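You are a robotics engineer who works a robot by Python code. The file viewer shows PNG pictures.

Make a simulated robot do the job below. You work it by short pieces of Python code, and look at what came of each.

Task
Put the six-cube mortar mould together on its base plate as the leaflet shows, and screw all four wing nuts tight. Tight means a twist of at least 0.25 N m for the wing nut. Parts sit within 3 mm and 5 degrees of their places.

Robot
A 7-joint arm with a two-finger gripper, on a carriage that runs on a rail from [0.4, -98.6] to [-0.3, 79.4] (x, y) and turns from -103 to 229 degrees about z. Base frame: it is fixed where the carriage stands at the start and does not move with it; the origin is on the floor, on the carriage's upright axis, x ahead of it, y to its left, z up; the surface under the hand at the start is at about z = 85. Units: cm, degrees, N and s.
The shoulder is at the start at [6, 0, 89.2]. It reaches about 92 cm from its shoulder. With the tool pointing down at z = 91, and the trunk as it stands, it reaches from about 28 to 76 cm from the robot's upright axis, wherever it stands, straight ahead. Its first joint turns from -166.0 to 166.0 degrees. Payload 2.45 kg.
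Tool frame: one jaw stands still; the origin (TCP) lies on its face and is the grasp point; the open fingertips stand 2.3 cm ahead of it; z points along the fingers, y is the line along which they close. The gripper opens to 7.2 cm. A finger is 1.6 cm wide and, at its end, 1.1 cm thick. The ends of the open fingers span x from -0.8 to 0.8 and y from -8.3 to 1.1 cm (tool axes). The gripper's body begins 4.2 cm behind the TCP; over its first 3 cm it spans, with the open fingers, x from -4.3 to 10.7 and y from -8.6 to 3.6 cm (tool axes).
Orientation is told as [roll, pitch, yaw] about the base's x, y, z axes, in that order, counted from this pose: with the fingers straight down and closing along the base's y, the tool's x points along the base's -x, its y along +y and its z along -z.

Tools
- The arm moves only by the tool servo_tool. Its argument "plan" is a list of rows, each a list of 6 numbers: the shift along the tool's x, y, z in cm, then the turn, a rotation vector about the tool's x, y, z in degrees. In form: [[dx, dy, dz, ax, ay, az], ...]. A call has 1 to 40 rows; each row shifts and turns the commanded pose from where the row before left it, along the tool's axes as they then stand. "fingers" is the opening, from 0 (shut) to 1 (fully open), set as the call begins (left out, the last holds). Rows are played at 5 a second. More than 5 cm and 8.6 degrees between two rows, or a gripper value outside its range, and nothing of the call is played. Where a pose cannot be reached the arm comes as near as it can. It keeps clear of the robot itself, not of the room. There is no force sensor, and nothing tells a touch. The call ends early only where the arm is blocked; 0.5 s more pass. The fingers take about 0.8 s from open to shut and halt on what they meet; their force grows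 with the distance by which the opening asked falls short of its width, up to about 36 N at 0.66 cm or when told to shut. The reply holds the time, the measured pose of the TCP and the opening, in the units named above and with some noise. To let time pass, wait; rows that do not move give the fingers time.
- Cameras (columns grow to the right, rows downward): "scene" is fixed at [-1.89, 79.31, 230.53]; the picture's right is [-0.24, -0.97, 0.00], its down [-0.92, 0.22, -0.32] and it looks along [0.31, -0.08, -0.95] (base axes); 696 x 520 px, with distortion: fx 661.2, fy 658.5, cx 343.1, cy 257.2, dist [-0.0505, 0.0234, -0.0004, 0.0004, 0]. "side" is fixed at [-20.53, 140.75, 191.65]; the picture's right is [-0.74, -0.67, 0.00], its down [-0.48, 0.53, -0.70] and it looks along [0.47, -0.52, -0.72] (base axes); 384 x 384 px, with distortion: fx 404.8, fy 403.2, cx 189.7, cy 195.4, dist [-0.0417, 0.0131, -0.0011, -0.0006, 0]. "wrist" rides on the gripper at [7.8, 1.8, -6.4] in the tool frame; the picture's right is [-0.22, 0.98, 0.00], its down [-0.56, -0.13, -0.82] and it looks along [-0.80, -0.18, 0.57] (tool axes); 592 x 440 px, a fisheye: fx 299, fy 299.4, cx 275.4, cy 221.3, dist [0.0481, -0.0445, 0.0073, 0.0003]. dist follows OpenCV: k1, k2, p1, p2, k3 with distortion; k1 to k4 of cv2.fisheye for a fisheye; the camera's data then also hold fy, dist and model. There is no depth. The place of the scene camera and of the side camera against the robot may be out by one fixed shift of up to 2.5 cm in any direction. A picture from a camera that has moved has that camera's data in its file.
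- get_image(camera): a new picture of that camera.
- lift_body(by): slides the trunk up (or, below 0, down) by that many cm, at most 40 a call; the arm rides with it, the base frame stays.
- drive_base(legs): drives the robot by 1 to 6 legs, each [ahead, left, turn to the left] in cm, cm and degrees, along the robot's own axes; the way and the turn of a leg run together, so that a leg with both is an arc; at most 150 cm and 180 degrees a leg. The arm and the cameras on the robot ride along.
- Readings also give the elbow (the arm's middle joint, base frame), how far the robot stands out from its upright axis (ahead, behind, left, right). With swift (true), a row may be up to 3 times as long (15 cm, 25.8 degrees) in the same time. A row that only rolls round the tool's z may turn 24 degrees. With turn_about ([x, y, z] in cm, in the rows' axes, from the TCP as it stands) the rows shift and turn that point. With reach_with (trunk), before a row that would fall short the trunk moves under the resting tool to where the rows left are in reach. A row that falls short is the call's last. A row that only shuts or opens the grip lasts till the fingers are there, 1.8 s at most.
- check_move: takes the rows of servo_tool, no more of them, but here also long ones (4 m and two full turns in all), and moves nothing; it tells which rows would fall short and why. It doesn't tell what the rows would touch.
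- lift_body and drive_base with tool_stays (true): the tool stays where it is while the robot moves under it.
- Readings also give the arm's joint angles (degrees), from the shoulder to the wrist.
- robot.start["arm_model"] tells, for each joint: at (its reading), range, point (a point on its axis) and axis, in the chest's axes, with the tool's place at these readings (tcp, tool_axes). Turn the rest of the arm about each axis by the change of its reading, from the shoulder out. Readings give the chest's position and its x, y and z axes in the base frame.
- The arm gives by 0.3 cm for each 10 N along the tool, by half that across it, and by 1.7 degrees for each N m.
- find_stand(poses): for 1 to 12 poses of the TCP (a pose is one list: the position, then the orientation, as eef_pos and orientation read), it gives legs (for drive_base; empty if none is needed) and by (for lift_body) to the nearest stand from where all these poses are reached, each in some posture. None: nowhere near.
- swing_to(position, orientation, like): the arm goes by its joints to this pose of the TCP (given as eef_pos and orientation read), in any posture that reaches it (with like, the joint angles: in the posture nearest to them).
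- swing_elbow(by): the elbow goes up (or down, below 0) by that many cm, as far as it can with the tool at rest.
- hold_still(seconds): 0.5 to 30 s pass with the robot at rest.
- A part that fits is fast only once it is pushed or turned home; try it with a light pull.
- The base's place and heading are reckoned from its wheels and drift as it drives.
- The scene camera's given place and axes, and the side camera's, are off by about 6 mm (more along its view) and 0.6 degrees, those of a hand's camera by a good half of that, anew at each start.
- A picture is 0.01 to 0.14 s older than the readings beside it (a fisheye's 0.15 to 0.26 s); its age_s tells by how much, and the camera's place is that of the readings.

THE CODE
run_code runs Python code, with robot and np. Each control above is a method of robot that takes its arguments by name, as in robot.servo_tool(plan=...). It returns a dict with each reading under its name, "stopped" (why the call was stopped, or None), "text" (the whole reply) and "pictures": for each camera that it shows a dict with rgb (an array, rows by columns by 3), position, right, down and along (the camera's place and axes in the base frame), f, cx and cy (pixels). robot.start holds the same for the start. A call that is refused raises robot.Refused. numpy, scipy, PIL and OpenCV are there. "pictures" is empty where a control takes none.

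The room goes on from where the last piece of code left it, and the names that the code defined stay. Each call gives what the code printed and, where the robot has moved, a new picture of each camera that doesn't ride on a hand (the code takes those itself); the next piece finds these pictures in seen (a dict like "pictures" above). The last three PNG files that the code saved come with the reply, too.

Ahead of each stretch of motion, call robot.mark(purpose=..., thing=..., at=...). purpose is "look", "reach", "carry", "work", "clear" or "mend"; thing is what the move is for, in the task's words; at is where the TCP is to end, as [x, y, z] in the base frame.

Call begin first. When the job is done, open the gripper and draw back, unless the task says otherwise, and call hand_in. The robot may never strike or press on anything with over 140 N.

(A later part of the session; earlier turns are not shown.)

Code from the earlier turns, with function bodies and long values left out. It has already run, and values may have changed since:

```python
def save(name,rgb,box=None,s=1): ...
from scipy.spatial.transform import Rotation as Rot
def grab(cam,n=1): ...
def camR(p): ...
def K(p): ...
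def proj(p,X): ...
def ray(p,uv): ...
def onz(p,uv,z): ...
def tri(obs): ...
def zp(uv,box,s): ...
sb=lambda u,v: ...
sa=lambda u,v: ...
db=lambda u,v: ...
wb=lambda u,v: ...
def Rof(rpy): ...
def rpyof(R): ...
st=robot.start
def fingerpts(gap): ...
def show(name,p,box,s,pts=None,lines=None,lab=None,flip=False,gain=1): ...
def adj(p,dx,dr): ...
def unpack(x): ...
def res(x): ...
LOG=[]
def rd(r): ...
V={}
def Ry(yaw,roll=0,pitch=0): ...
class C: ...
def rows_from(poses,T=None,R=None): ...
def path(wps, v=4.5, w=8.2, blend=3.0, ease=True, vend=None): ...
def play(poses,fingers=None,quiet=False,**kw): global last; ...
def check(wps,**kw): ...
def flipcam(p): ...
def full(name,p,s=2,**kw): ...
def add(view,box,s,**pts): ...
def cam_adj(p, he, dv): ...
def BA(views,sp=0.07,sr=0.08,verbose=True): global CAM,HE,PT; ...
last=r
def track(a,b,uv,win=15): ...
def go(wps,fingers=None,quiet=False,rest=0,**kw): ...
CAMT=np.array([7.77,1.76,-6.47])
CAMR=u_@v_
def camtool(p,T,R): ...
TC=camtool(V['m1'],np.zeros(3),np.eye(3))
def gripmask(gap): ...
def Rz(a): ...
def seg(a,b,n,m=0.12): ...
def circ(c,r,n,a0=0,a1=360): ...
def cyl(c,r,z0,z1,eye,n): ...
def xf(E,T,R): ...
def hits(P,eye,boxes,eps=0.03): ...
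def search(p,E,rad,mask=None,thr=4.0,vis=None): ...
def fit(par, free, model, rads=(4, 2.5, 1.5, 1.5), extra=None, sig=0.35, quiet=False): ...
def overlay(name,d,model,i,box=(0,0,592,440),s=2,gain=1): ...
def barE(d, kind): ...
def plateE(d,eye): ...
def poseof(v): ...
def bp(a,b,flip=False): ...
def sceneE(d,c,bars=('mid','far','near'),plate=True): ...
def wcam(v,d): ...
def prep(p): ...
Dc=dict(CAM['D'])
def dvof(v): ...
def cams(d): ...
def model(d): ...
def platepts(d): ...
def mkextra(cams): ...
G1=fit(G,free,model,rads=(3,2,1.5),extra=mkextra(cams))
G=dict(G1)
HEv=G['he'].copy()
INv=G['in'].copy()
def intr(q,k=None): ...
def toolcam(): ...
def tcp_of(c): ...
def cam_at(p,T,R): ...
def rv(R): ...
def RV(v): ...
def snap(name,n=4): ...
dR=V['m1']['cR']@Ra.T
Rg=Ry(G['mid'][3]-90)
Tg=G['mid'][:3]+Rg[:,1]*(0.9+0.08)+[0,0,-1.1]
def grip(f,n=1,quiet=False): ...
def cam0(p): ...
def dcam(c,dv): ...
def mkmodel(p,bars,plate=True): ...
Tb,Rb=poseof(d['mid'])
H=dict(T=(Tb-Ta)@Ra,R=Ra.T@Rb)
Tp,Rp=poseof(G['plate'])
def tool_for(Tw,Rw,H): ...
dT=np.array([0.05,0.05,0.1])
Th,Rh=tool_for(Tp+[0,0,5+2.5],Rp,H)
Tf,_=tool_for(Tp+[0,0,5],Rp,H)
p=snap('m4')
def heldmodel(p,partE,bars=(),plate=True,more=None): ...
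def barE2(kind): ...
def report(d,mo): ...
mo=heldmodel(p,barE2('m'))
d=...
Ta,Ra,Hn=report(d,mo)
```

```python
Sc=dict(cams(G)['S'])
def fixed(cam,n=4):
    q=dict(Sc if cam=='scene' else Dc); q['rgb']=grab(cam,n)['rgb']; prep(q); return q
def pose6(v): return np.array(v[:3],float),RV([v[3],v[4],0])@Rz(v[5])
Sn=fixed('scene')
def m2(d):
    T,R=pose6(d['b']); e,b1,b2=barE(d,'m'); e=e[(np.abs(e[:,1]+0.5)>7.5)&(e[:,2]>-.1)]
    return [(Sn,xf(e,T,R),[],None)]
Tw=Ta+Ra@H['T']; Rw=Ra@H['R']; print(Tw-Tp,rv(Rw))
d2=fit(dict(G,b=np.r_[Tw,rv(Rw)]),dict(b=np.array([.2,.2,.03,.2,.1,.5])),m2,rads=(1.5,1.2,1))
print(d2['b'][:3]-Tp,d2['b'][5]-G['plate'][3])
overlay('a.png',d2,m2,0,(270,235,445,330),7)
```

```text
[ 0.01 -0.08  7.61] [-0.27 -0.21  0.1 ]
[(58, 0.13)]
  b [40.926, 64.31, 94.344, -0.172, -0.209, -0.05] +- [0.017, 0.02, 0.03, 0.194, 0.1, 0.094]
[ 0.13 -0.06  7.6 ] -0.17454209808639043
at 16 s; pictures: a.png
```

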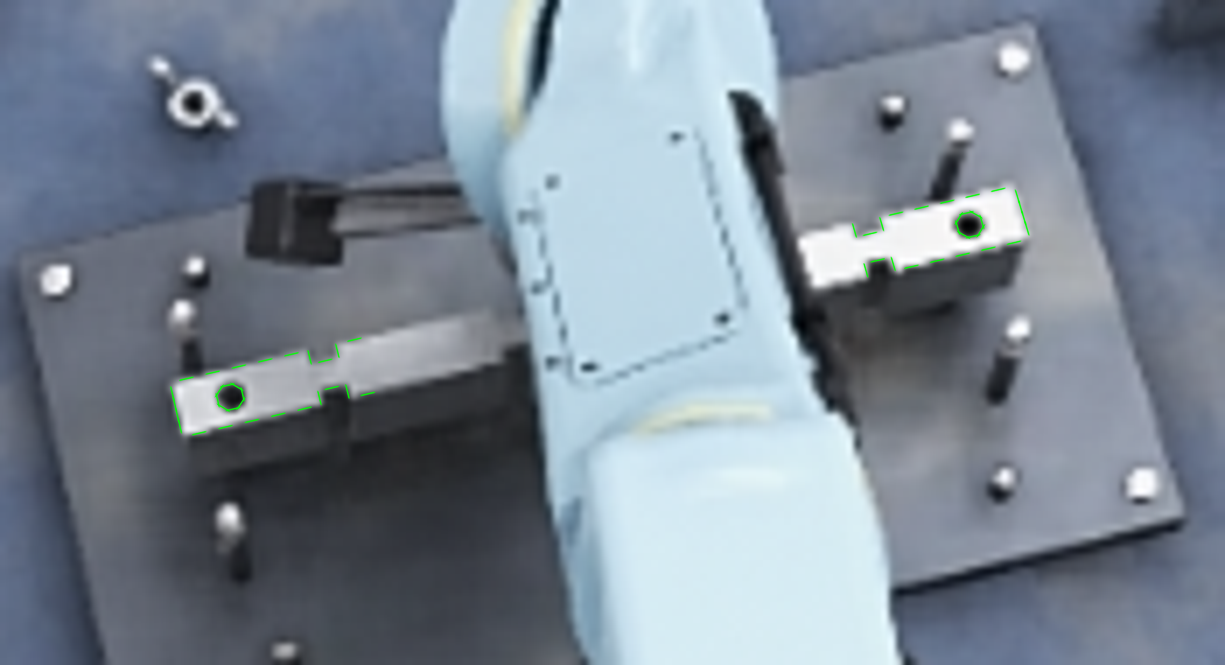

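```python
Rn=RV([0.35,0.2,0])@C.R; T1=C.T+[-0.05,0.08,-0.7]
r=go([(T1,Rn),(T1+[0,0,-0.95],Rn)],v=0.6,blend=0.3,vend=0.4)
e=np.array(r['eef_pos'])-C.T
if e[2]<0.2:
    r=go([(C.T+[0,0,-1.15],Rn)],v=0.6,vend=0.3,rest=2)
p=snap('m5'); mo=heldmodel(p,barE2('m'))
d=fit(dict(G,dv=np.zeros(6),dh=np.zeros(6)),dict(dv=np.array([.15]*3+[.2]*3),dh=np.array([.05,.03,.05,.3,.5,.2])),mo,rads=(5,4,3,2,1.5))
Ta,Ra,Hn=report(d,mo)
overlay('a.png',d,mo,0,(50,110,592,440),2)
```

```text
t 16.6 pos [41.72, 64.53, 91.64] rpy [-0.3, 0.5, -89.6] gap 1.75 err [-0.05 -0.03  0.  ] [0.2  0.33 0.14] q [4.6, 8.3, -2.2, 124.1, -13.8, 55.8, 67.7] rows 3
t 17.5 pos [41.65, 64.51, 90.58] rpy [0.0, 0.1, -89.7] gap 1.75 err [-0.12 -0.05  0.09] [-0.2   0.03  0.04] q [4.4, 9.1, -2.2, 125.3, -13.4, 53.3, 68.9] rows 4
[(58, 0.15), (69, 0.12)]
  dv [0.178, -0.092, 0.028, -0.058, 0.07, -0.162] +- [0.039, 0.037, 0.018, 0.074, 0.11, 0.066]
  dh [-0.046, -0.028, 0.043, -0.308, -0.615, -0.305] +- [0.016, 0.007, 0.013, 0.266, 0.076, 0.052]
tcp [41.8  64.42 90.62] [ -0.07   0.04 -89.86] part rel plate [ 0.01 -0.06  4.89] [-0.52 -0.01  0.18]
at 18 s; pictures: scene, side, a.png
```

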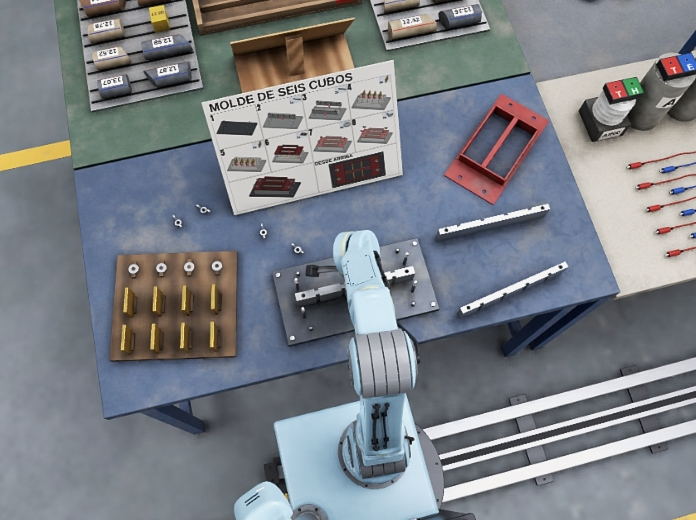

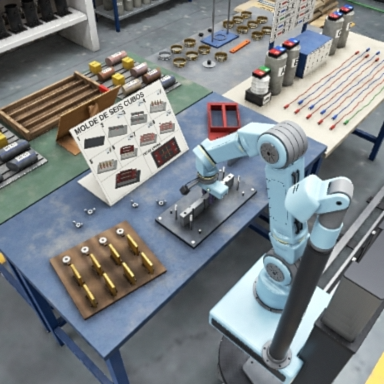

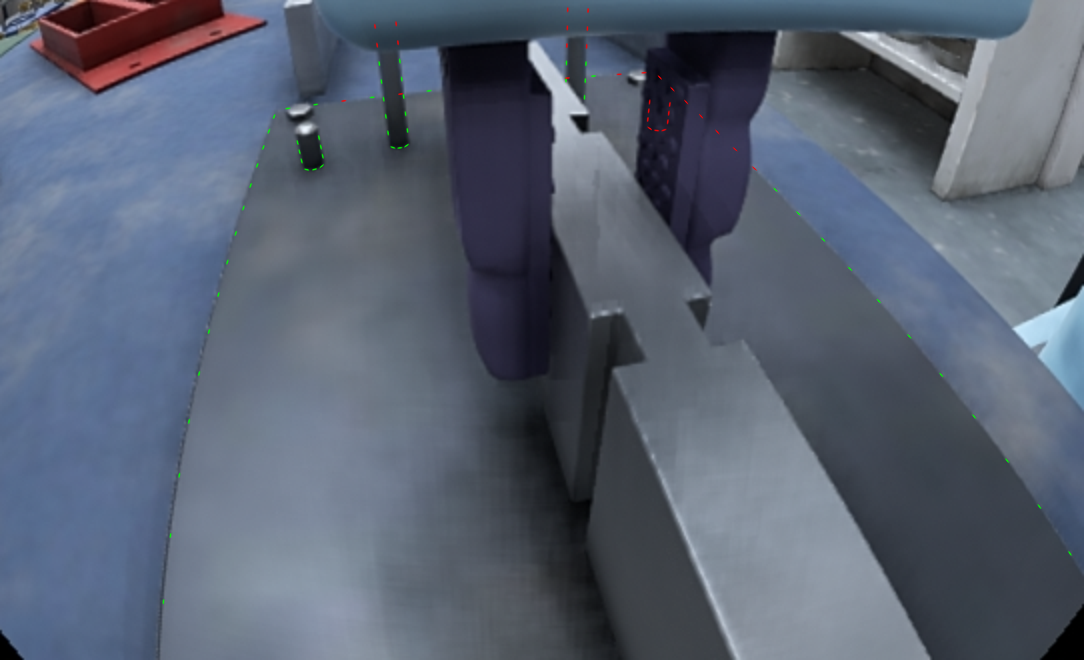

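```python
robot.mark(purpose='work',thing='middle wall of the mould',at=(C.T+[0,0,-0.4]).tolist())
r=go([(C.T+[0,0,-0.45],C.R)],v=0.3,rest=1)
p=snap('m6'); mo=heldmodel(p,barE2('m'))
d=fit(dict(G,dv=np.zeros(6),dh=np.zeros(6)),dict(dv=np.array([.15]*3+[.2]*3),dh=np.array([.05,.03,.05,.3,.5,.2])),mo,rads=(4,3,2,1.5),quiet=True)
Ta,Ra,Hn=report(d,mo)
c=mo(d)[0][0]
L=[[Tp+Rp@[0.9,y,0] for y in(-2.46,2.46)],[Tp+Rp@[0.9,y,0] for y in(3.34,8)],[Tp+Rp@[0.9,y,5] for y in(3.34,8)]]
show('a.png',c,(280,230,470,440),5,lines=L,gain=1.6)
```

```text
t 18.2 pos [41.66, 64.51, 90.58] rpy [-0.1, 0.2, -89.7] gap 1.75 err [-0.11 -0.05  0.54] [-0.1   0.13  0.04] q [4.4, 9.2, -2.3, 125.1, -13.4, 53.4, 68.9] rows 3
tcp [41.79 64.42 90.61] [ -0.14   0.08 -89.84] part rel plate [ 0.   -0.05  4.89] [-0.53  0.11  0.21]
at 18 s; pictures: scene, side, a.png
```

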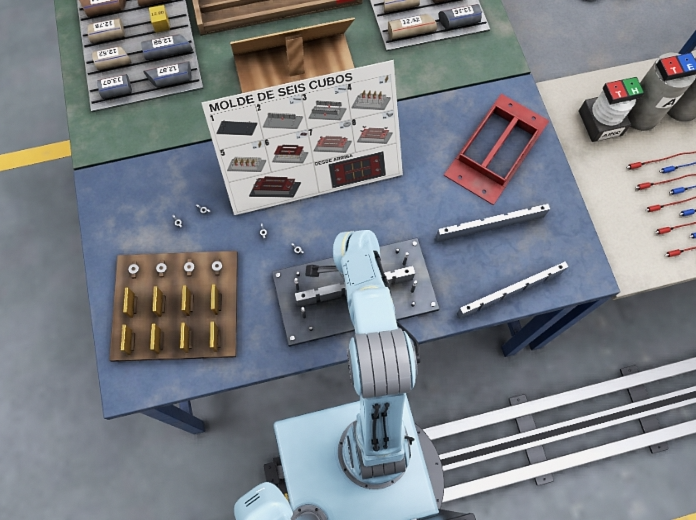

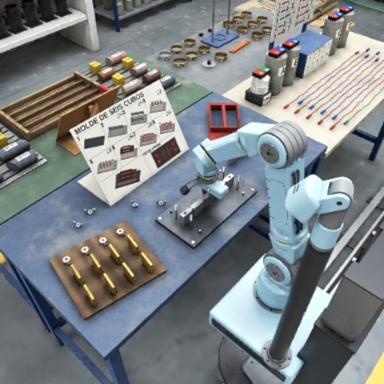

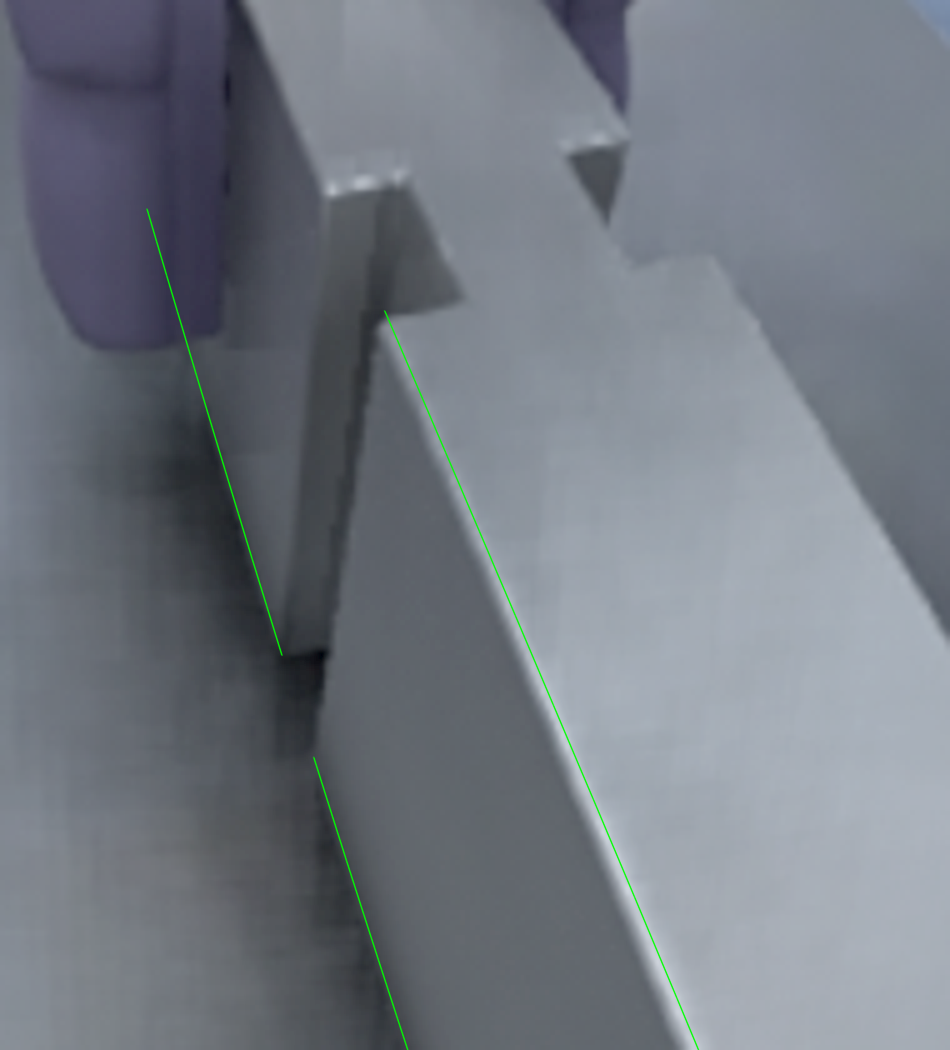

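```python
G['mid']=np.r_[Tp+[0,0,4.95],G['plate'][3]]
robot.mark(purpose='clear',thing='middle wall of the mould',at=(C.T+[0.4,0,5]).tolist())
t=C.T+[0,0,0.5]
play([(t,C.R),(t,C.R),(t+[0.15,0,0.1],C.R)],fingers=0.42,quiet=True)
Rg=Ry(G['near'][3]-180-90); Tg=G['near'][:3]+Rg[:,1]*(0.7+0.13)+[0,0,-1.1]; dT=np.array([0.09,-0.12,0.05])
robot.mark(purpose='reach',thing='first side wall',at=Tg.tolist())
t=C.T
r=go([(t+[0.3,0,3],C.R),(t+[0,-3,7.5],C.R),(Tg+dT+Rg[:,1]*0.6+[1.5,8,9],Rg),(Tg+dT+Rg[:,1]*0.55+[0,0,6],Rg),(Tg+dT+Rg[:,1]*0.4+[0,0,2.5],Rg),(Tg+dT,Rg)],blend=1.5,vend=0.6)
r=grip(0,2)
p=snap('s1')
mo=mkmodel(p,('far','near'),False)
d=fit(dict(G,dv=np.zeros(6)),dict(dv=np.array([.15]*3+[.2]*3),near=np.array([.2,.1,.02,.5])),mo,rads=(5,4,3,2,1.5))
Ta,Ra=tcp_of(mo(d)[0][0]); print(Ta,rpyof(Ra),'bar in tool',(d['near'][:3]-Ta)@Ra)
overlay('a.png',d,mo,0,(50,110,592,440),2)
```

```text
t 22.1 pos [32.74, 30.04, 89.2] rpy [-0.1, 0.0, -80.0] gap 2.93 err [-0.07  0.14 -0.08] [-0.02  0.1   0.03] q [41.5, 24.1, -17.8, 106.4, -6.8, 59.6, 0.6] rows 13
t 23.0 pos [32.71, 29.99, 89.32] rpy [-0.1, 0.0, -80.1] gap 1.35 err [-0.1   0.09  0.04] [-0.02  0.1  -0.07] q [41.5, 24.1, -17.9, 106.4, -6.9, 59.6, 0.6] rows 2
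[(57, 0.14)]
  dv [-0.017, 0.073, 0.031, 0.017, 0.258, -0.036] +- [0.081, 0.057, 0.027, 0.074, 0.101, 0.131]
  near [31.879, 29.839, 90.324, 189.908] +- [0.064, 0.058, 0.019, 0.167]
[32.66 30.06 89.35] [ -0.35   0.06 -80.14] bar in tool [-0.09 -0.81 -0.97]
at 23 s; pictures: scene, side, a.png
```

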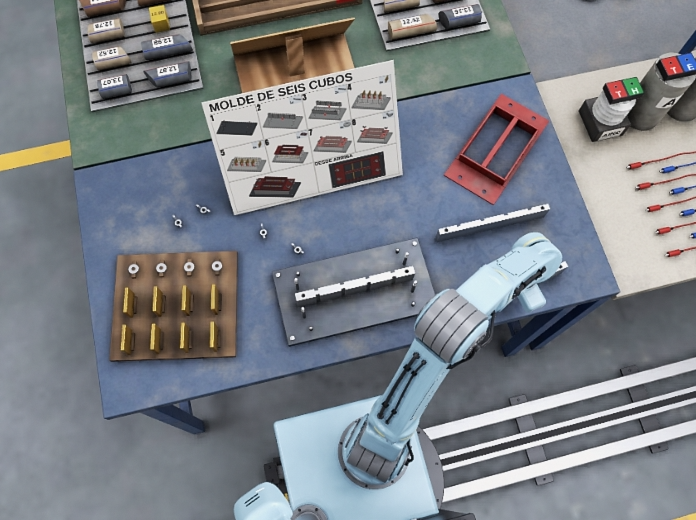

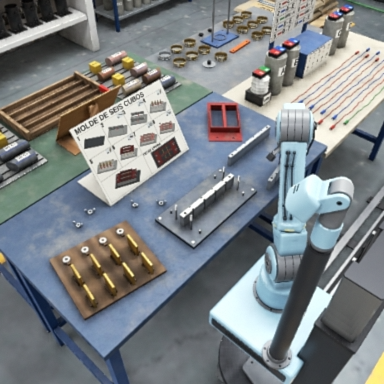

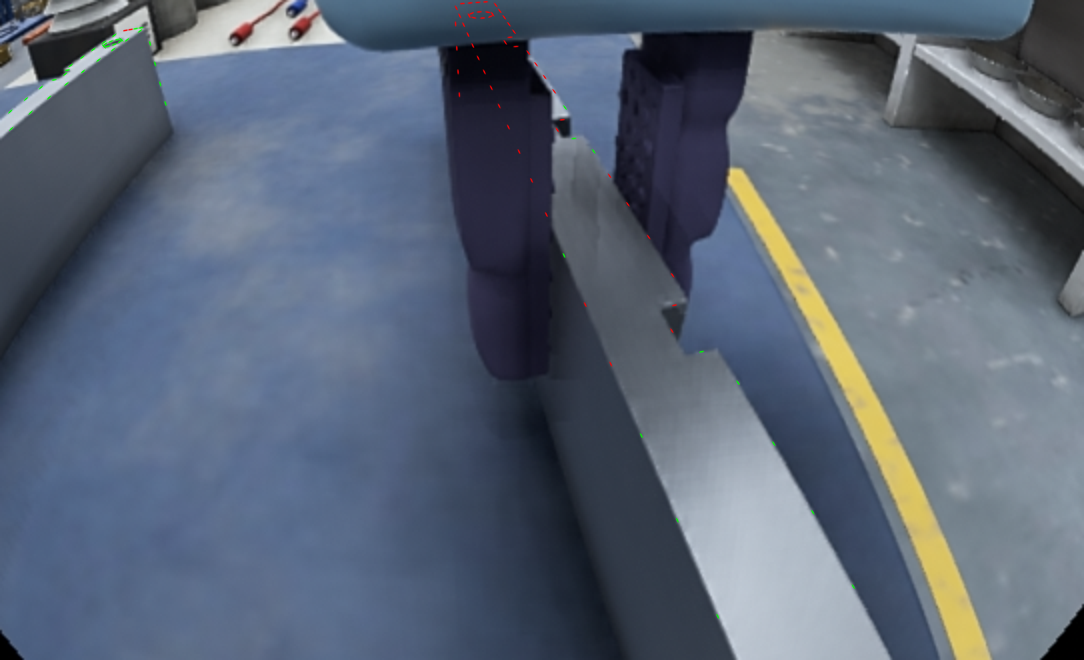

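```python
Tb,Rb=poseof(d['near']); H=dict(T=(Tb-Ta)@Ra,R=Ra.T@Rb)
H['R']=(Ry(-90).T@Rz(180)); H['R']=RV([0,0.0,-0.05])@H['R']
Tt=Tp+Rp@[6.6,0,4.95]; Rt=Rp@Rz(180)
Th,Rh=tool_for(Tt+[0,0,2.4],Rt,H); Tf,_=tool_for(Tt,Rt,H); dT=np.array([0.02,0.13,0.03])
Rh=RV([-0.15,0.15,-0.05])@Rh
robot.mark(purpose='carry',thing='first side wall',at=Tf.tolist())
r=go([(C.T+[0,0,5],C.R),(np.array([37,36,99.5]),Ry(-84)),(np.array([Th[0],57,99.8]),Rh),(Th+dT+[0,0,4],Rh),(Th+dT,Rh)],v=3.8,blend=2.0,vend=0.7,rest=2)
p=snap('s2')
def report(d,mo):
    Ta,Ra=tcp_of(mo(d)[0][0]); Hn=dict(T=H['T']+d['dh'][:3],R=RV(d['dh'][3:])@H['R']); Tw=Ta+Ra@Hn['T']; Rw=Ra@Hn['R']
    print(d['_fit'],'tcp',Ta,rpyof(Ra),'cmd-act',C.T-Ta,'part rel target',np.round((Tw-Tt)@Rp,3),rv(Rw@Rt.T),'dh',d['dh']); return Ta,Ra,Hn
def measure(p,partE,bars,sdh=(.05,.03,.05,.3,.5,.2),rads=(5,4,3,2,1.5),more=None,plate=True):
    mo=heldmodel(p,partE,bars,plate,more)
    d=fit(dict(G,dv=np.zeros(6),dh=np.zeros(6)),dict(dv=np.array([.15]*3+[.2]*3),dh=np.array(sdh)),mo,rads=rads,quiet=True)
    return d,mo,report(d,mo)
d,mo,(Ta,Ra,Hn)=measure(p,barE2('s'),('mid',))
overlay('a.png',d,mo,0,(50,110,592,440),2); overlay('b.png',d,mo,1,(280,130,560,440),3)
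def scenebar(kind,Tw,Rw,yaw0=0):
    Sn=fixed('scene')
    def m2(d):
        T,R=pose6(d['b']); e,b1,b2=barE(d,kind); e=e[(np.abs(e[:,1])>7.5)&(e[:,2]>-.1)]
        return [(Sn,xf(xf(e,np.zeros(3),Rz(yaw0)),T,R),[],None)]
    d2=fit(dict(G,b=np.r_[Tw,rv(Rw@Rz(-yaw0))]),dict(b=np.array([.2,.2,.03,.2,.1,.5])),m2,rads=(1.5,1.2,1),quiet=True)
    print('scene',d2['_fit'],d2['b'][:3]-Tt,d2['b'][5]-G['plate'][3])
scenebar('s',Ta+Ra@Hn['T'],Ra@Hn['R'],180)
```

```text
t 26.5 pos [48.17, 64.73, 93.03] rpy [-0.1, -0.1, -89.8] gap 1.35 err [-0.06  0.13 -0.12] [ 0.05 -0.05  0.18] q [-0.4, 15.1, -6.6, 111.4, -15.0, 62.9, 66.0] rows 17
[(80, 0.12), (45, 0.13)] tcp [48.29 64.67 93.16] [ -0.14  -0.22 -89.74] cmd-act [-0.06 -0.07 -0.  ] part rel target [0.1  0.22 2.46] [-0.65  0.12  0.31] dh [ 0.02  0.01 -0.03 -0.02 -0.42 -0.13]
scene [(54, 0.12)] [0.25 0.28 2.46] -0.16955646859507034
at 27 s; pictures: scene, side, a.png, b.png
```

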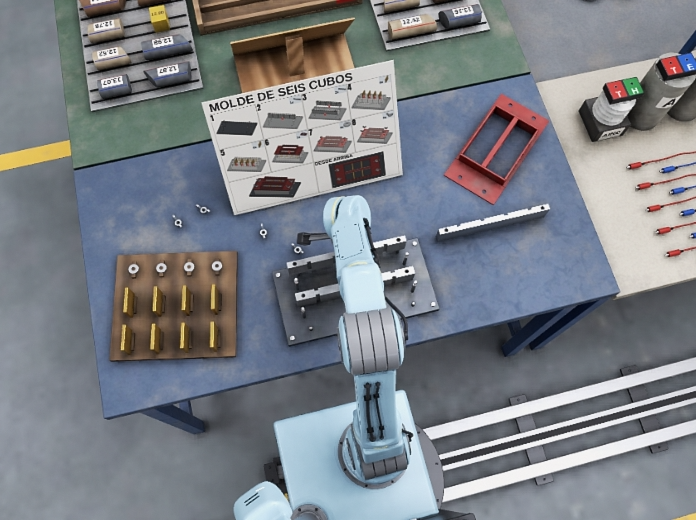

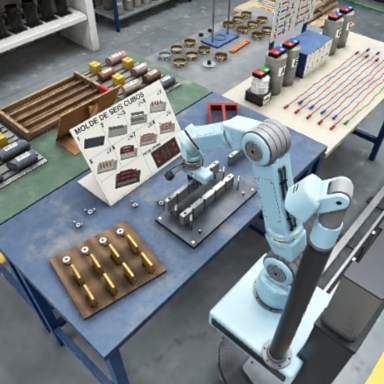

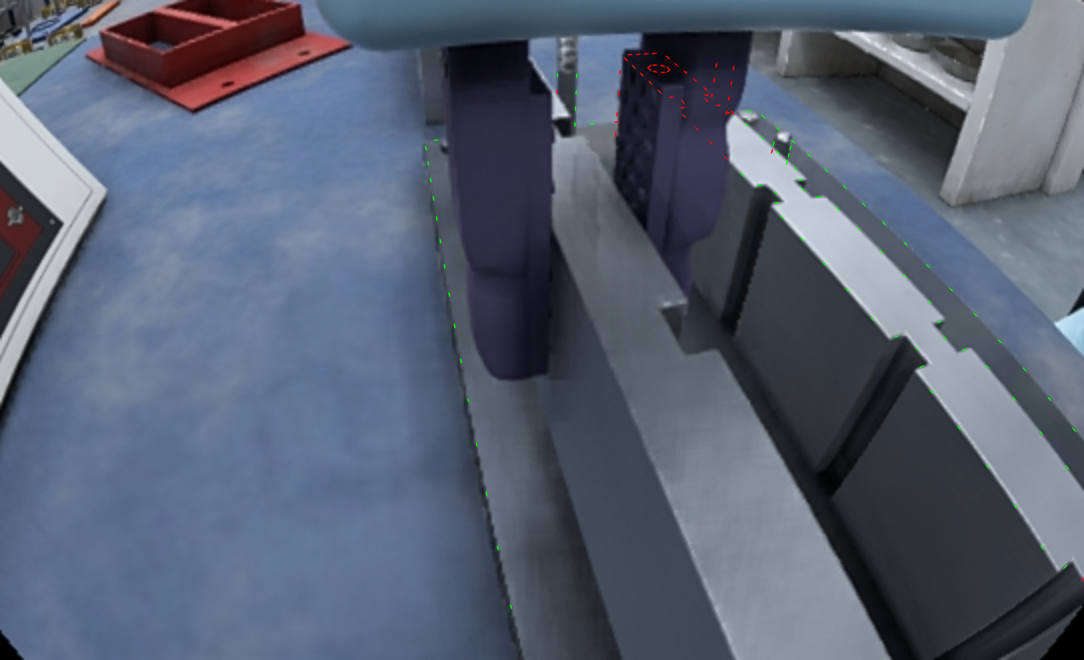

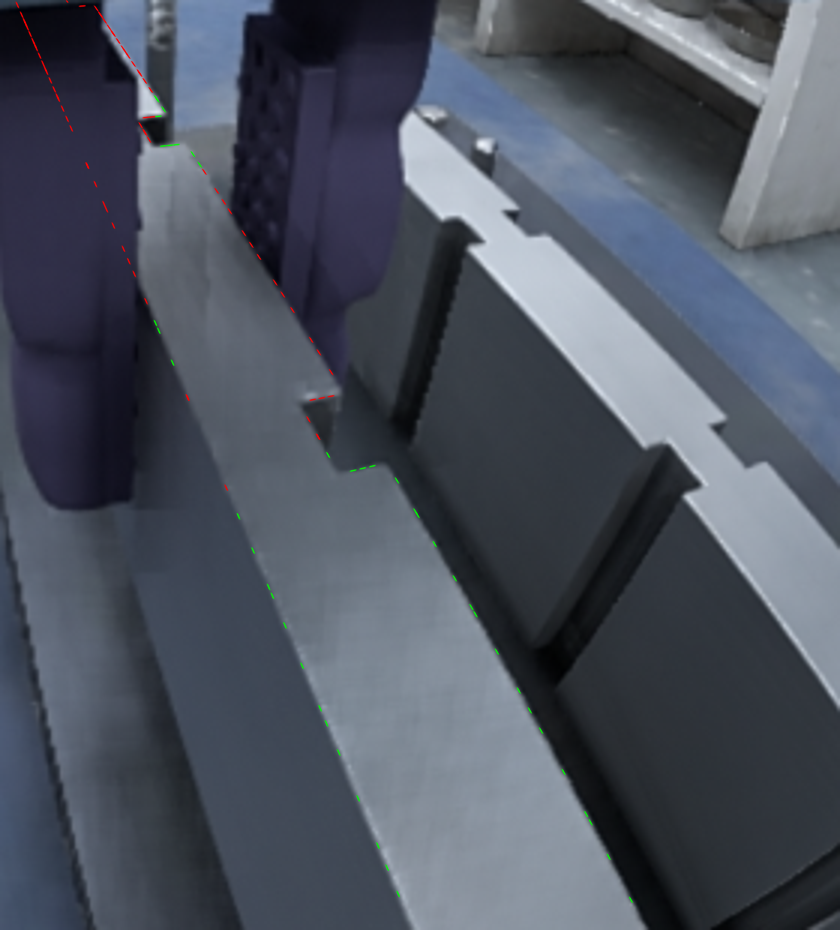

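```python
def rdT(): return np.array(last['eef_pos'],float)
def lower(corr,rot,d1,d2,d3,press=0.45,thing=''):
    want=rdT()+[corr[0],corr[1],0]; Rn=RV(rot)@C.R
    go([(C.T+[corr[0],corr[1],-d1],Rn)],v=0.5,vend=0.4)
    e=want-rdT(); e[2]=0; print('left',e); e=np.clip(e,-.15,.15)*0.8
    z0=rdT()[2]-C.T[2]
    go([(C.T+e+[0,0,-0.15],Rn),(C.T+e+[0,0,-d2],Rn)],v=0.6,blend=0,vend=0.5)
    if rdT()[2]-C.T[2]-z0>0.25: print('contact early'); return False
    go([(C.T+[0,0,-d3-press],Rn)],v=0.7,vend=0.3,rest=1)
    return True
ok=lower([-0.12,-0.23],[0.3,-0.1,-0.1],0.55,0.95,0.96)
p=snap('s3'); d,mo,(Ta,Ra,Hn)=measure(p,barE2('s'),('mid',))
overlay('a.png',d,mo,0,(50,110,592,440),2)
```

```text
t 27.3 pos [47.99, 64.28, 92.41] rpy [0.2, 0.4, -89.9] gap 1.35 err [-0.12 -0.09 -0.19] [ 0.25 -0.25  0.17] q [0.3, 15.3, -6.7, 112.4, -13.8, 61.3, 65.3] rows 2
left [0.06 0.22 0.  ]
t 28.2 pos [48.05, 64.48, 91.6] rpy [0.0, 0.3, -89.9] gap 1.35 err [-0.11 -0.01 -0.05] [ 0.15 -0.05  0.17] q [0.2, 16.1, -6.6, 113.0, -13.2, 59.6, 65.8] rows 2
t 29.0 pos [48.12, 64.43, 90.63] rpy [0.1, 0.1, -89.8] gap 1.35 err [-0.04 -0.06  0.39] [-0.05 -0.15  0.27] q [0.1, 17.0, -6.7, 113.9, -12.6, 57.6, 66.4] rows 4
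[(49, 0.08), (45, 0.09)] tcp [48.16 64.33 90.63] [  0.1    0.02 -89.7 ] cmd-act [-0.    0.16 -0.39] part rel target [-0.04 -0.14 -0.07] [-0.61 -0.17  0.37] dh [ 0.01  0.01 -0.02 -0.08 -0.63 -0.14]
at 29 s; pictures: scene, side, a.png
```

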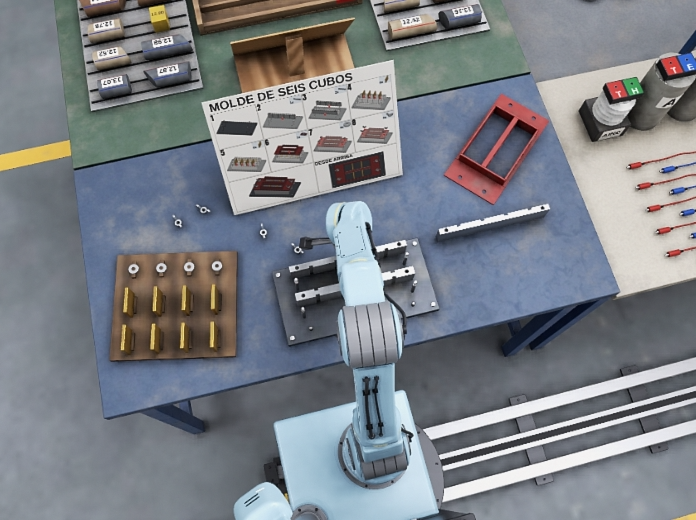

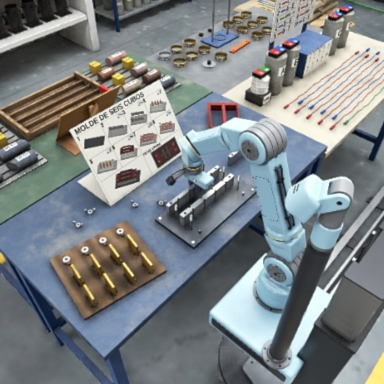

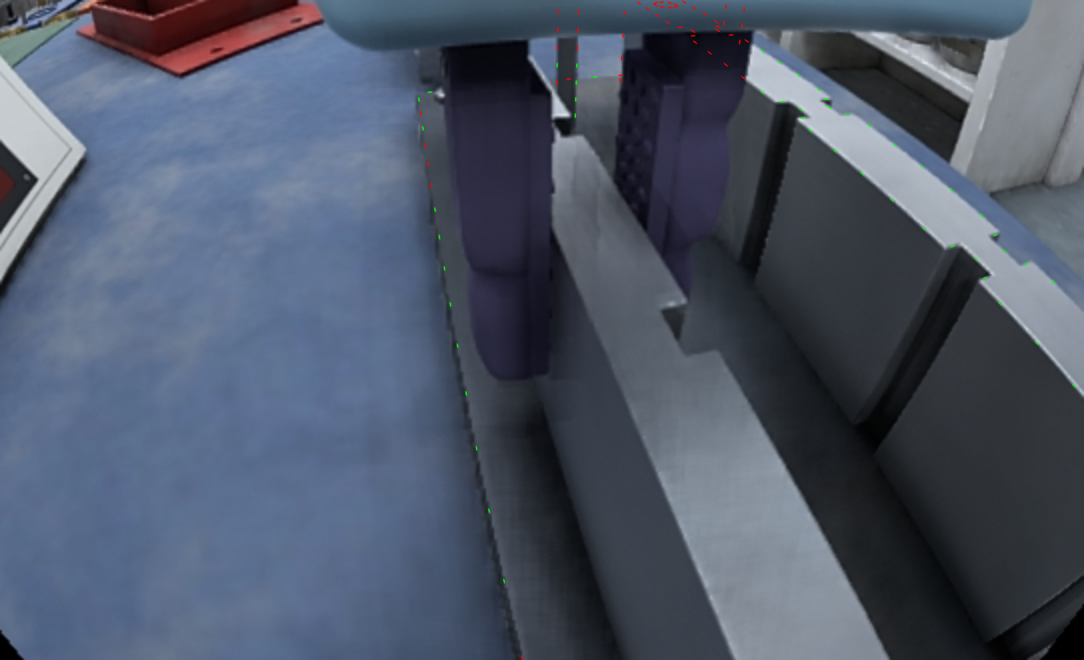

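```python
G['near']=np.r_[Tt,G['plate'][3]+180]
robot.mark(purpose='clear',thing='first side wall',at=(C.T+[0.4,0,5]).tolist())
t=C.T+[0,0,0.45]
play([(t,C.R),(t,C.R),(t+[0.15,0,0.1],C.R)],fingers=0.38,quiet=True)
Rg=Ry(G['far'][3]-90); Tg=G['far'][:3]+Rg[:,1]*(0.7+0.13)+[0,0,-1.1]; dT=np.array([0.09,-0.12,0.03])
robot.mark(purpose='reach',thing='second side wall',at=Tg.tolist())
t=C.T
r=go([(t+[0.3,0,3],C.R),(t+[0.5,-3,7.5],C.R),(Tg+dT+Rg[:,1]*0.6+[0,8,9],Rg),(Tg+dT+Rg[:,1]*0.55+[0,0,6],Rg),(Tg+dT+Rg[:,1]*0.4+[0,0,2.5],Rg),(Tg+dT,Rg)],blend=1.5,vend=0.6)
r=grip(0,2)
p=snap('s4')
H=dict(T=np.array([-0.05,-0.80,-1.03]),R=Ry(-90).T)
def inhand(p,partE,sd=(.2,.03,.1,.3,.3,.2),rads=(6,4,3,2,1.5)):
    tc=dict(p); t=toolcam(); tc.update({k:t[k] for k in('position','right','down','along','f','fy','cx','cy')})
    def model(d):
        Th=H['T']+d['dh'][:3]; Rh=RV(d['dh'][3:])@H['R']; e,*bx=partE(d)
        return [(tc,xf(e,Th,Rh),[(Th,Rh,*b) for b in bx],p['mask'])]
    d=fit(dict(G,dh=np.zeros(6)),dict(dh=np.array(sd)),model,rads=rads); return d,model
d,mo=inhand(p,barE2('s')); overlay('a.png',d,mo,0,(280,130,560,440),3)
```

```text
t 32.9 pos [49.71, 28.91, 89.32] rpy [0.1, 0.1, -89.8] gap 2.75 err [ 0.06 -0.06  0.07] [ 0.1  -0.1   0.06] q [35.1, 39.1, -12.3, 78.0, -12.4, 75.4, 20.4] rows 13
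t 33.9 pos [49.51, 28.83, 89.37] rpy [0.1, 0.1, -89.8] gap 1.39 err [-0.14 -0.14  0.12] [ 0.1  -0.1   0.06] q [35.1, 39.0, -12.3, 78.1, -12.4, 75.4, 20.4] rows 2
[(43, 0.09)]
  dh [0.14, -0.022, 0.193, -0.118, -0.231, -0.033] +- [0.016, 0.011, 0.023, 0.291, 0.191, 0.105]
at 34 s; pictures: scene, side, a.png
```

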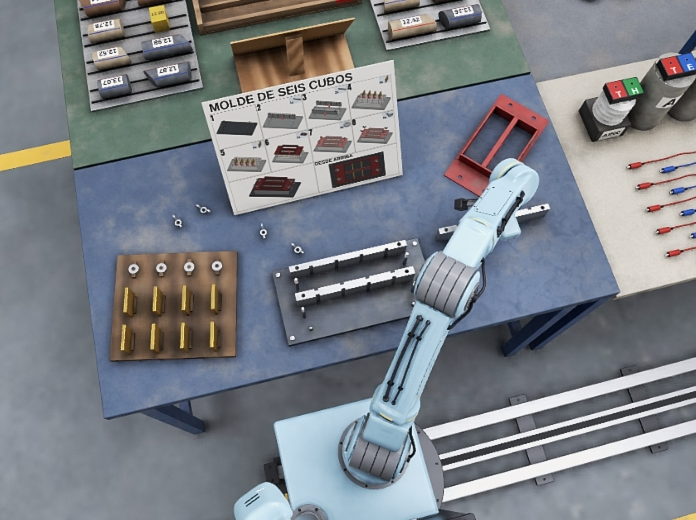

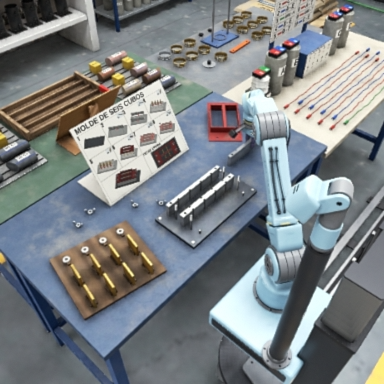

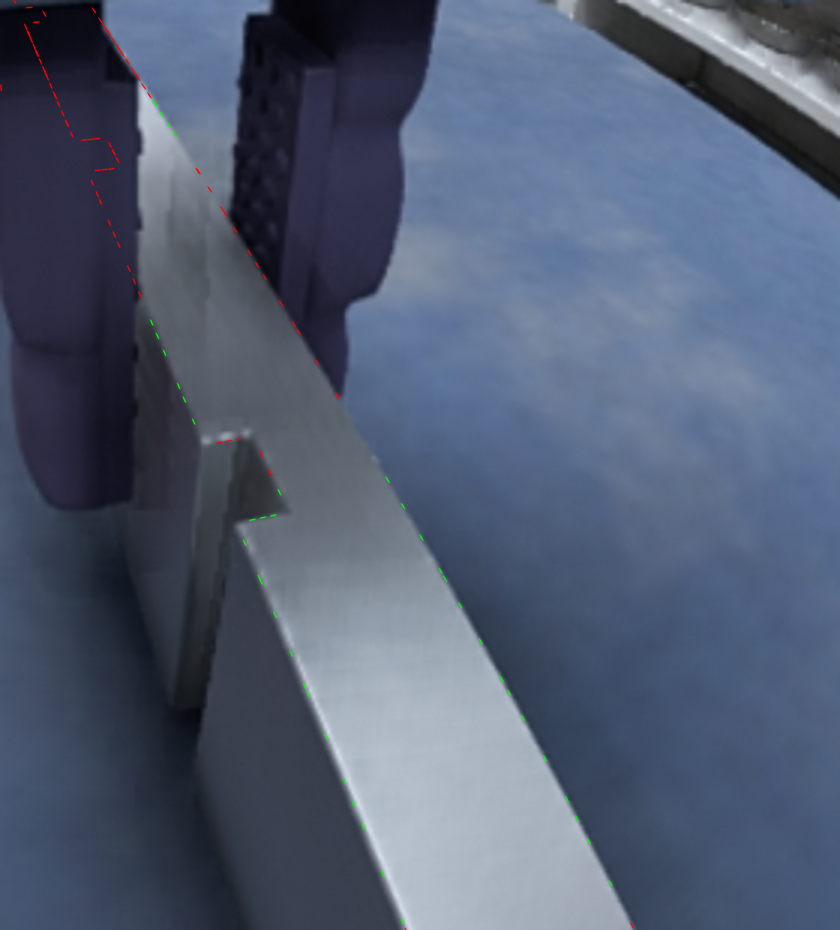

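```python
Hs4=dict(T=H['T']+d['dh'][:3]*[0.8,1,0.7],R=H['R'])
AM=st['arm_model']
def fk(q,ch=None,hd=0.26):
    R=np.eye(3); T=np.zeros(3)
    for a,pt,ax,x in zip(AM['at'],AM['point'],AM['axis'],q):
        ax=np.array(ax)/np.linalg.norm(ax); Rj=RV(ax*(x-a)); T=T+R@(np.array(pt)-Rj@pt); R=R@Rj
    t=T+R@AM['tcp']; Rt=R@np.array(AM['tool_axes']).T
    ch=np.array([-0.2,68.28,89.2]) if ch is None else ch
    return ch+Rz(hd)@t,Rz(hd)@Rt
for l in LOG:
    if 'cT' in l:
        t,R=fk(l['joint angles']); print(l['time'],'read-cmd',l['eef_pos']-l['cT'],'fk-cmd',t-l['cT'],'chest',l['chest position'],l['robot x, y, heading'])
for k,p in V.items():
    if 'q' in p:
        t,R=fk(p['q']); tc=p['position']-camR(p).T@CAMR@CAMT; print(k,'cam-cmd',tc-p['cT'],'read-cmd',p['T']-p['cT'],'fk-cmd',t-p['cT'])
```

```text
5.6 read-cmd [-0.08 -0.05 -0.18] fk-cmd [-0.05 -0.05 -0.14] chest [-0.2, 68.3, 89.2] [-0.13, 68.42, 0.4]
7.5 read-cmd [-0.12 -0.1  -0.1 ] fk-cmd [-0.01 -0.28 -0.17] chest [-0.2, 68.3, 89.2] [-0.13, 68.42, 0.4]
10.2 read-cmd [-0.09  0.03 -0.14] fk-cmd [-0.08 -0.05 -0.17] chest [-0.2, 68.3, 89.2] [-0.13, 68.42, 0.4]
11.4 read-cmd [-0.05  0.1  -0.17] fk-cmd [ 0.04  0.09 -0.1 ] chest [-0.19, 68.3, 89.17] [-0.13, 68.42, 0.4]
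12.3 read-cmd [-0.06  0.07 -0.08] fk-cmd [-0.02  0.03 -0.1 ] chest [-0.21, 68.29, 89.17] [-0.13, 68.41, 0.4]
15.6 read-cmd [-0.16 -0.04 -0.05] fk-cmd [-0.1  -0.12  0.01] chest [-0.15, 68.29, 89.17] [-0.13, 68.41, 0.4]
16.6 read-cmd [-0.05 -0.03  0.  ] fk-cmd [-0.07 -0.1  -0.01] chest [-0.16, 68.28, 89.16] [-0.13, 68.41, 0.4]
17.5 read-cmd [-0.12 -0.05  0.09] fk-cmd [-0.16 -0.05  0.09] chest [-0.16, 68.28, 89.17] [-0.13, 68.41, 0.4]
18.2 read-cmd [-0.11 -0.05  0.54] fk-cmd [-0.06 -0.11  0.56] chest [-0.21, 68.28, 89.19] [-0.13, 68.42, 0.4]
19.0 read-cmd [-0.01 -0.03  0.01] fk-cmd [-0.02 -0.02 -0.03] chest [-0.2, 68.3, 89.17] [-0.13, 68.42, 0.4]
22.1 read-cmd [-0.07  0.14 -0.08] fk-cmd [ 0.02  0.06 -0.19] chest [-0.2, 68.3, 89.24] [-0.13, 68.42, 0.4]
23.0 read-cmd [-0.1   0.09  0.04] fk-cmd [-0.06  0.01 -0.18] chest [-0.21, 68.29, 89.24] [-0.13, 68.41, 0.4]
26.5 read-cmd [-0.06  0.13 -0.12] fk-cmd [-0.04  0.1  -0.07] chest [-0.16, 68.29, 89.24] [-0.13, 68.42, 0.4]
27.3 read-cmd [-0.12 -0.09 -0.19] fk-cmd [-0.12 -0.09 -0.15] chest [-0.16, 68.28, 89.24] [-0.13, 68.42, 0.4]
28.2 read-cmd [-0.11 -0.01 -0.05] fk-cmd [-0.04 -0.07 -0.09] chest [-0.17, 68.29, 89.24] [-0.13, 68.42, 0.4]
29.0 read-cmd [-0.04 -0.06  0.39] fk-cmd [-0.05 -0.1   0.23] chest [-0.12, 68.31, 89.26] [-0.13, 68.42, 0.4]
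30.0 read-cmd [ 0.06 -0.04 -0.15] fk-cmd [-0.05 -0.03 -0.13] chest [-0.11, 68.3, 89.24] [-0.13, 68.42, 0.4]
32.9 read-cmd [ 0.06 -0.06  0.07] fk-cmd [-0.02 -0.12  0.01] chest [-0.18, 68.32, 89.14] [-0.13, 68.42, 0.4]
33.9 read-cmd [-0.14 -0.14  0.12] fk-cmd [-0.06 -0.09  0.06] chest [-0.19, 68.32, 89.14] [-0.13, 68.41, 0.4]
p1 cam-cmd [-0.11 -0.1  -0.06] read-cmd [-0.08 -0.05 -0.18] fk-cmd [-0.05 -0.05 -0.14]
p2 cam-cmd [ 0.1  -0.15 -0.16] read-cmd [-0.12 -0.1  -0.1 ] fk-cmd [-0.01 -0.28 -0.17]
p2b cam-cmd [ 0.08 -0.15 -0.16] read-cmd [-0.14 -0.09 -0.1 ] fk-cmd [-0.05 -0.27 -0.15]
m1 cam-cmd [-0.14  0.02 -0.06] read-cmd [-0.09  0.03 -0.14] fk-cmd [-0.08 -0.05 -0.17]
m2 cam-cmd [-0.03  0.22 -0.01] read-cmd [-0.05  0.1  -0.17] fk-cmd [ 0.04  0.09 -0.1 ]
m3 cam-cmd [-0.08  0.25 -0.16] read-cmd [-0.06  0.07 -0.08] fk-cmd [-0.02  0.03 -0.1 ]
m4 cam-cmd [ 0.04 -0.02 -0.03] read-cmd [-0.16 -0.04 -0.05] fk-cmd [-0.1  -0.12  0.01]
m5 cam-cmd [-0.21  0.    0.11] read-cmd [-0.12 -0.05  0.09] fk-cmd [-0.16 -0.05  0.09]
m6 cam-cmd [-0.2   0.01  0.56] read-cmd [-0.11 -0.05  0.54] fk-cmd [-0.06 -0.11  0.56]
s1 cam-cmd [-0.18  0.17 -0.16] read-cmd [-0.1   0.09  0.04] fk-cmd [-0.06  0.01 -0.18]
s2 cam-cmd [-0.01  0.08 -0.  ] read-cmd [-0.06  0.13 -0.12] fk-cmd [-0.04  0.1  -0.07]
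s3 cam-cmd [-0.17 -0.01  0.33] read-cmd [-0.04 -0.06  0.39] fk-cmd [-0.05 -0.1   0.23]
s4 cam-cmd [-0.1   0.02 -0.02] read-cmd [-0.14 -0.14  0.12] fk-cmd [-0.06 -0.09  0.06]
at 34 s; pictures: none, as the robot has not moved
```

```python
H=Hs4; print(H['T'])
def rdT():
    t,_=fk(last['joint angles']); return 0.6*t+0.4*np.array(last['eef_pos'])
Tt=Tp+Rp@[-6.6,0,4.92]; Rt=Rp
Th,Rh=tool_for(Tt+[0,0,2.4],Rt,H); Tf,_=tool_for(Tt,Rt,H); dT=np.array([-0.02,0.05,0.03])
Rh=RV([0.1,0.1,-0.1])@Rh
robot.mark(purpose='carry',thing='second side wall',at=Tf.tolist())
r=go([(C.T+[0,0,5],C.R),(np.array([46,34.5,99.7]),Rh),(np.array([Th[0],57,100]),Rh),(Th+dT+[0,0,4],Rh),(Th+dT,Rh)],v=3.8,blend=2.0,vend=0.7,rest=2)
p=snap('s5')
d,mo,(Ta,Ra,Hn)=measure(p,barE2('s'),('mid','near'))
overlay('a.png',d,mo,0,(0,110,592,440),2)
scenebar('s',Ta+Ra@Hn['T'],Ra@Hn['R'],0); print(rdT()-Ta)
```

```text
[ 0.06 -0.82 -0.89]
t 37.4 pos [34.78, 64.43, 93.23] rpy [0.2, 0.0, -89.8] gap 1.39 err [-0.22  0.09  0.03] [-0.1  -0.3   0.17] q [8.1, -2.1, 0.1, 133.4, -14.9, 56.7, 66.8] rows 17
[(156, 0.16), (43, 0.09)] tcp [34.95 64.3  93.29] [ -0.04   0.08 -89.69] cmd-act [ 0.05  0.05 -0.09] part rel target [-0.07  0.02  2.47] [-0.31 -0.02  0.28] dh [ 0.02  0.    0.05 -0.05 -0.39 -0.1 ]
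scene [(54, 0.1)] [0.03 0.19 2.46] -0.16450876242305518
[-0.15  0.13 -0.06]
at 37 s; pictures: scene, side, a.png
```

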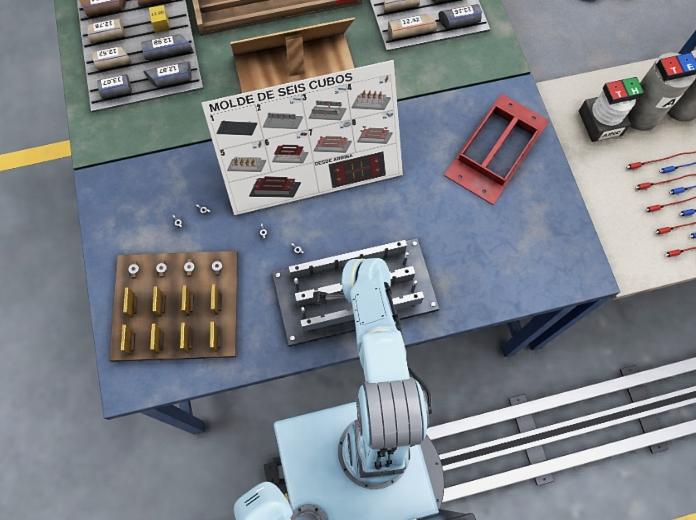

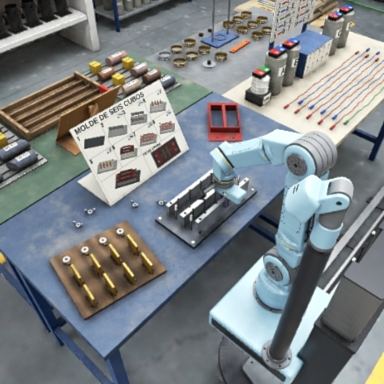

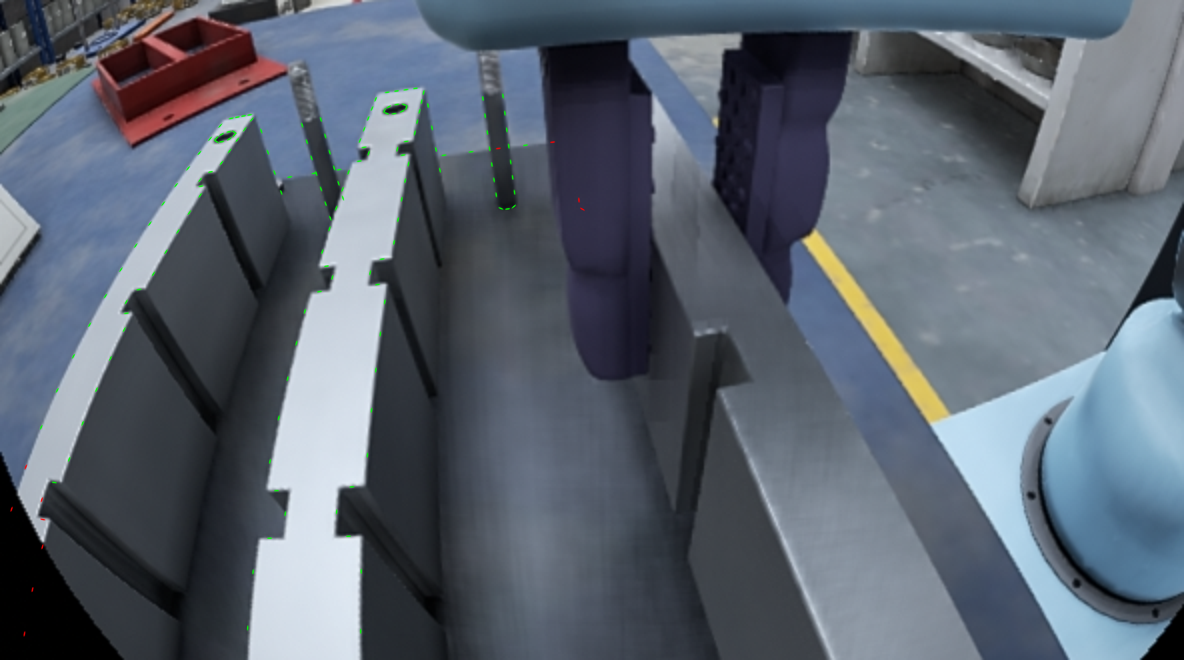

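```python
ok=lower([0.07,-0.05],[0.1,0,-0.1],0.55,0.95,0.97)
p=snap('s6'); d,mo,(Ta,Ra,Hn)=measure(p,barE2('s'),('mid','near'))
overlay('a.png',d,mo,0,(0,110,592,440),2)
```

```text
t 38.3 pos [34.89, 64.43, 92.63] rpy [0.2, 0.0, -89.8] gap 1.39 err [-0.18  0.14 -0.02] [-0.2  -0.3   0.27] q [8.2, -1.3, 0.0, 133.8, -14.5, 55.2, 67.2] rows 2
left [-0.08  0.03  0.  ]
t 39.0 pos [34.95, 64.28, 91.55] rpy [-0.4, -0.1, -89.8] gap 1.39 err [-0.06 -0.04 -0.15] [-0.3   0.3   0.28] q [8.1, -0.2, 0.0, 134.6, -14.3, 53.6, 67.8] rows 2
t 39.9 pos [34.94, 64.28, 90.75] rpy [-0.2, 0.1, -89.8] gap 1.39 err [-0.07 -0.04  0.47] [-0.1   0.1   0.28] q [8.1, 0.8, 0.0, 135.7, -13.3, 51.0, 68.4] rows 4
[(144, 0.18), (45, 0.07)] tcp [34.98 64.17 90.76] [ -0.39   0.17 -89.63] cmd-act [ 0.02  0.15 -0.49] part rel target [-0.03 -0.11 -0.05] [-0.22  0.33  0.31] dh [ 0.02  0.    0.06 -0.06 -0.39 -0.06]
at 40 s; pictures: scene, side, a.png
```

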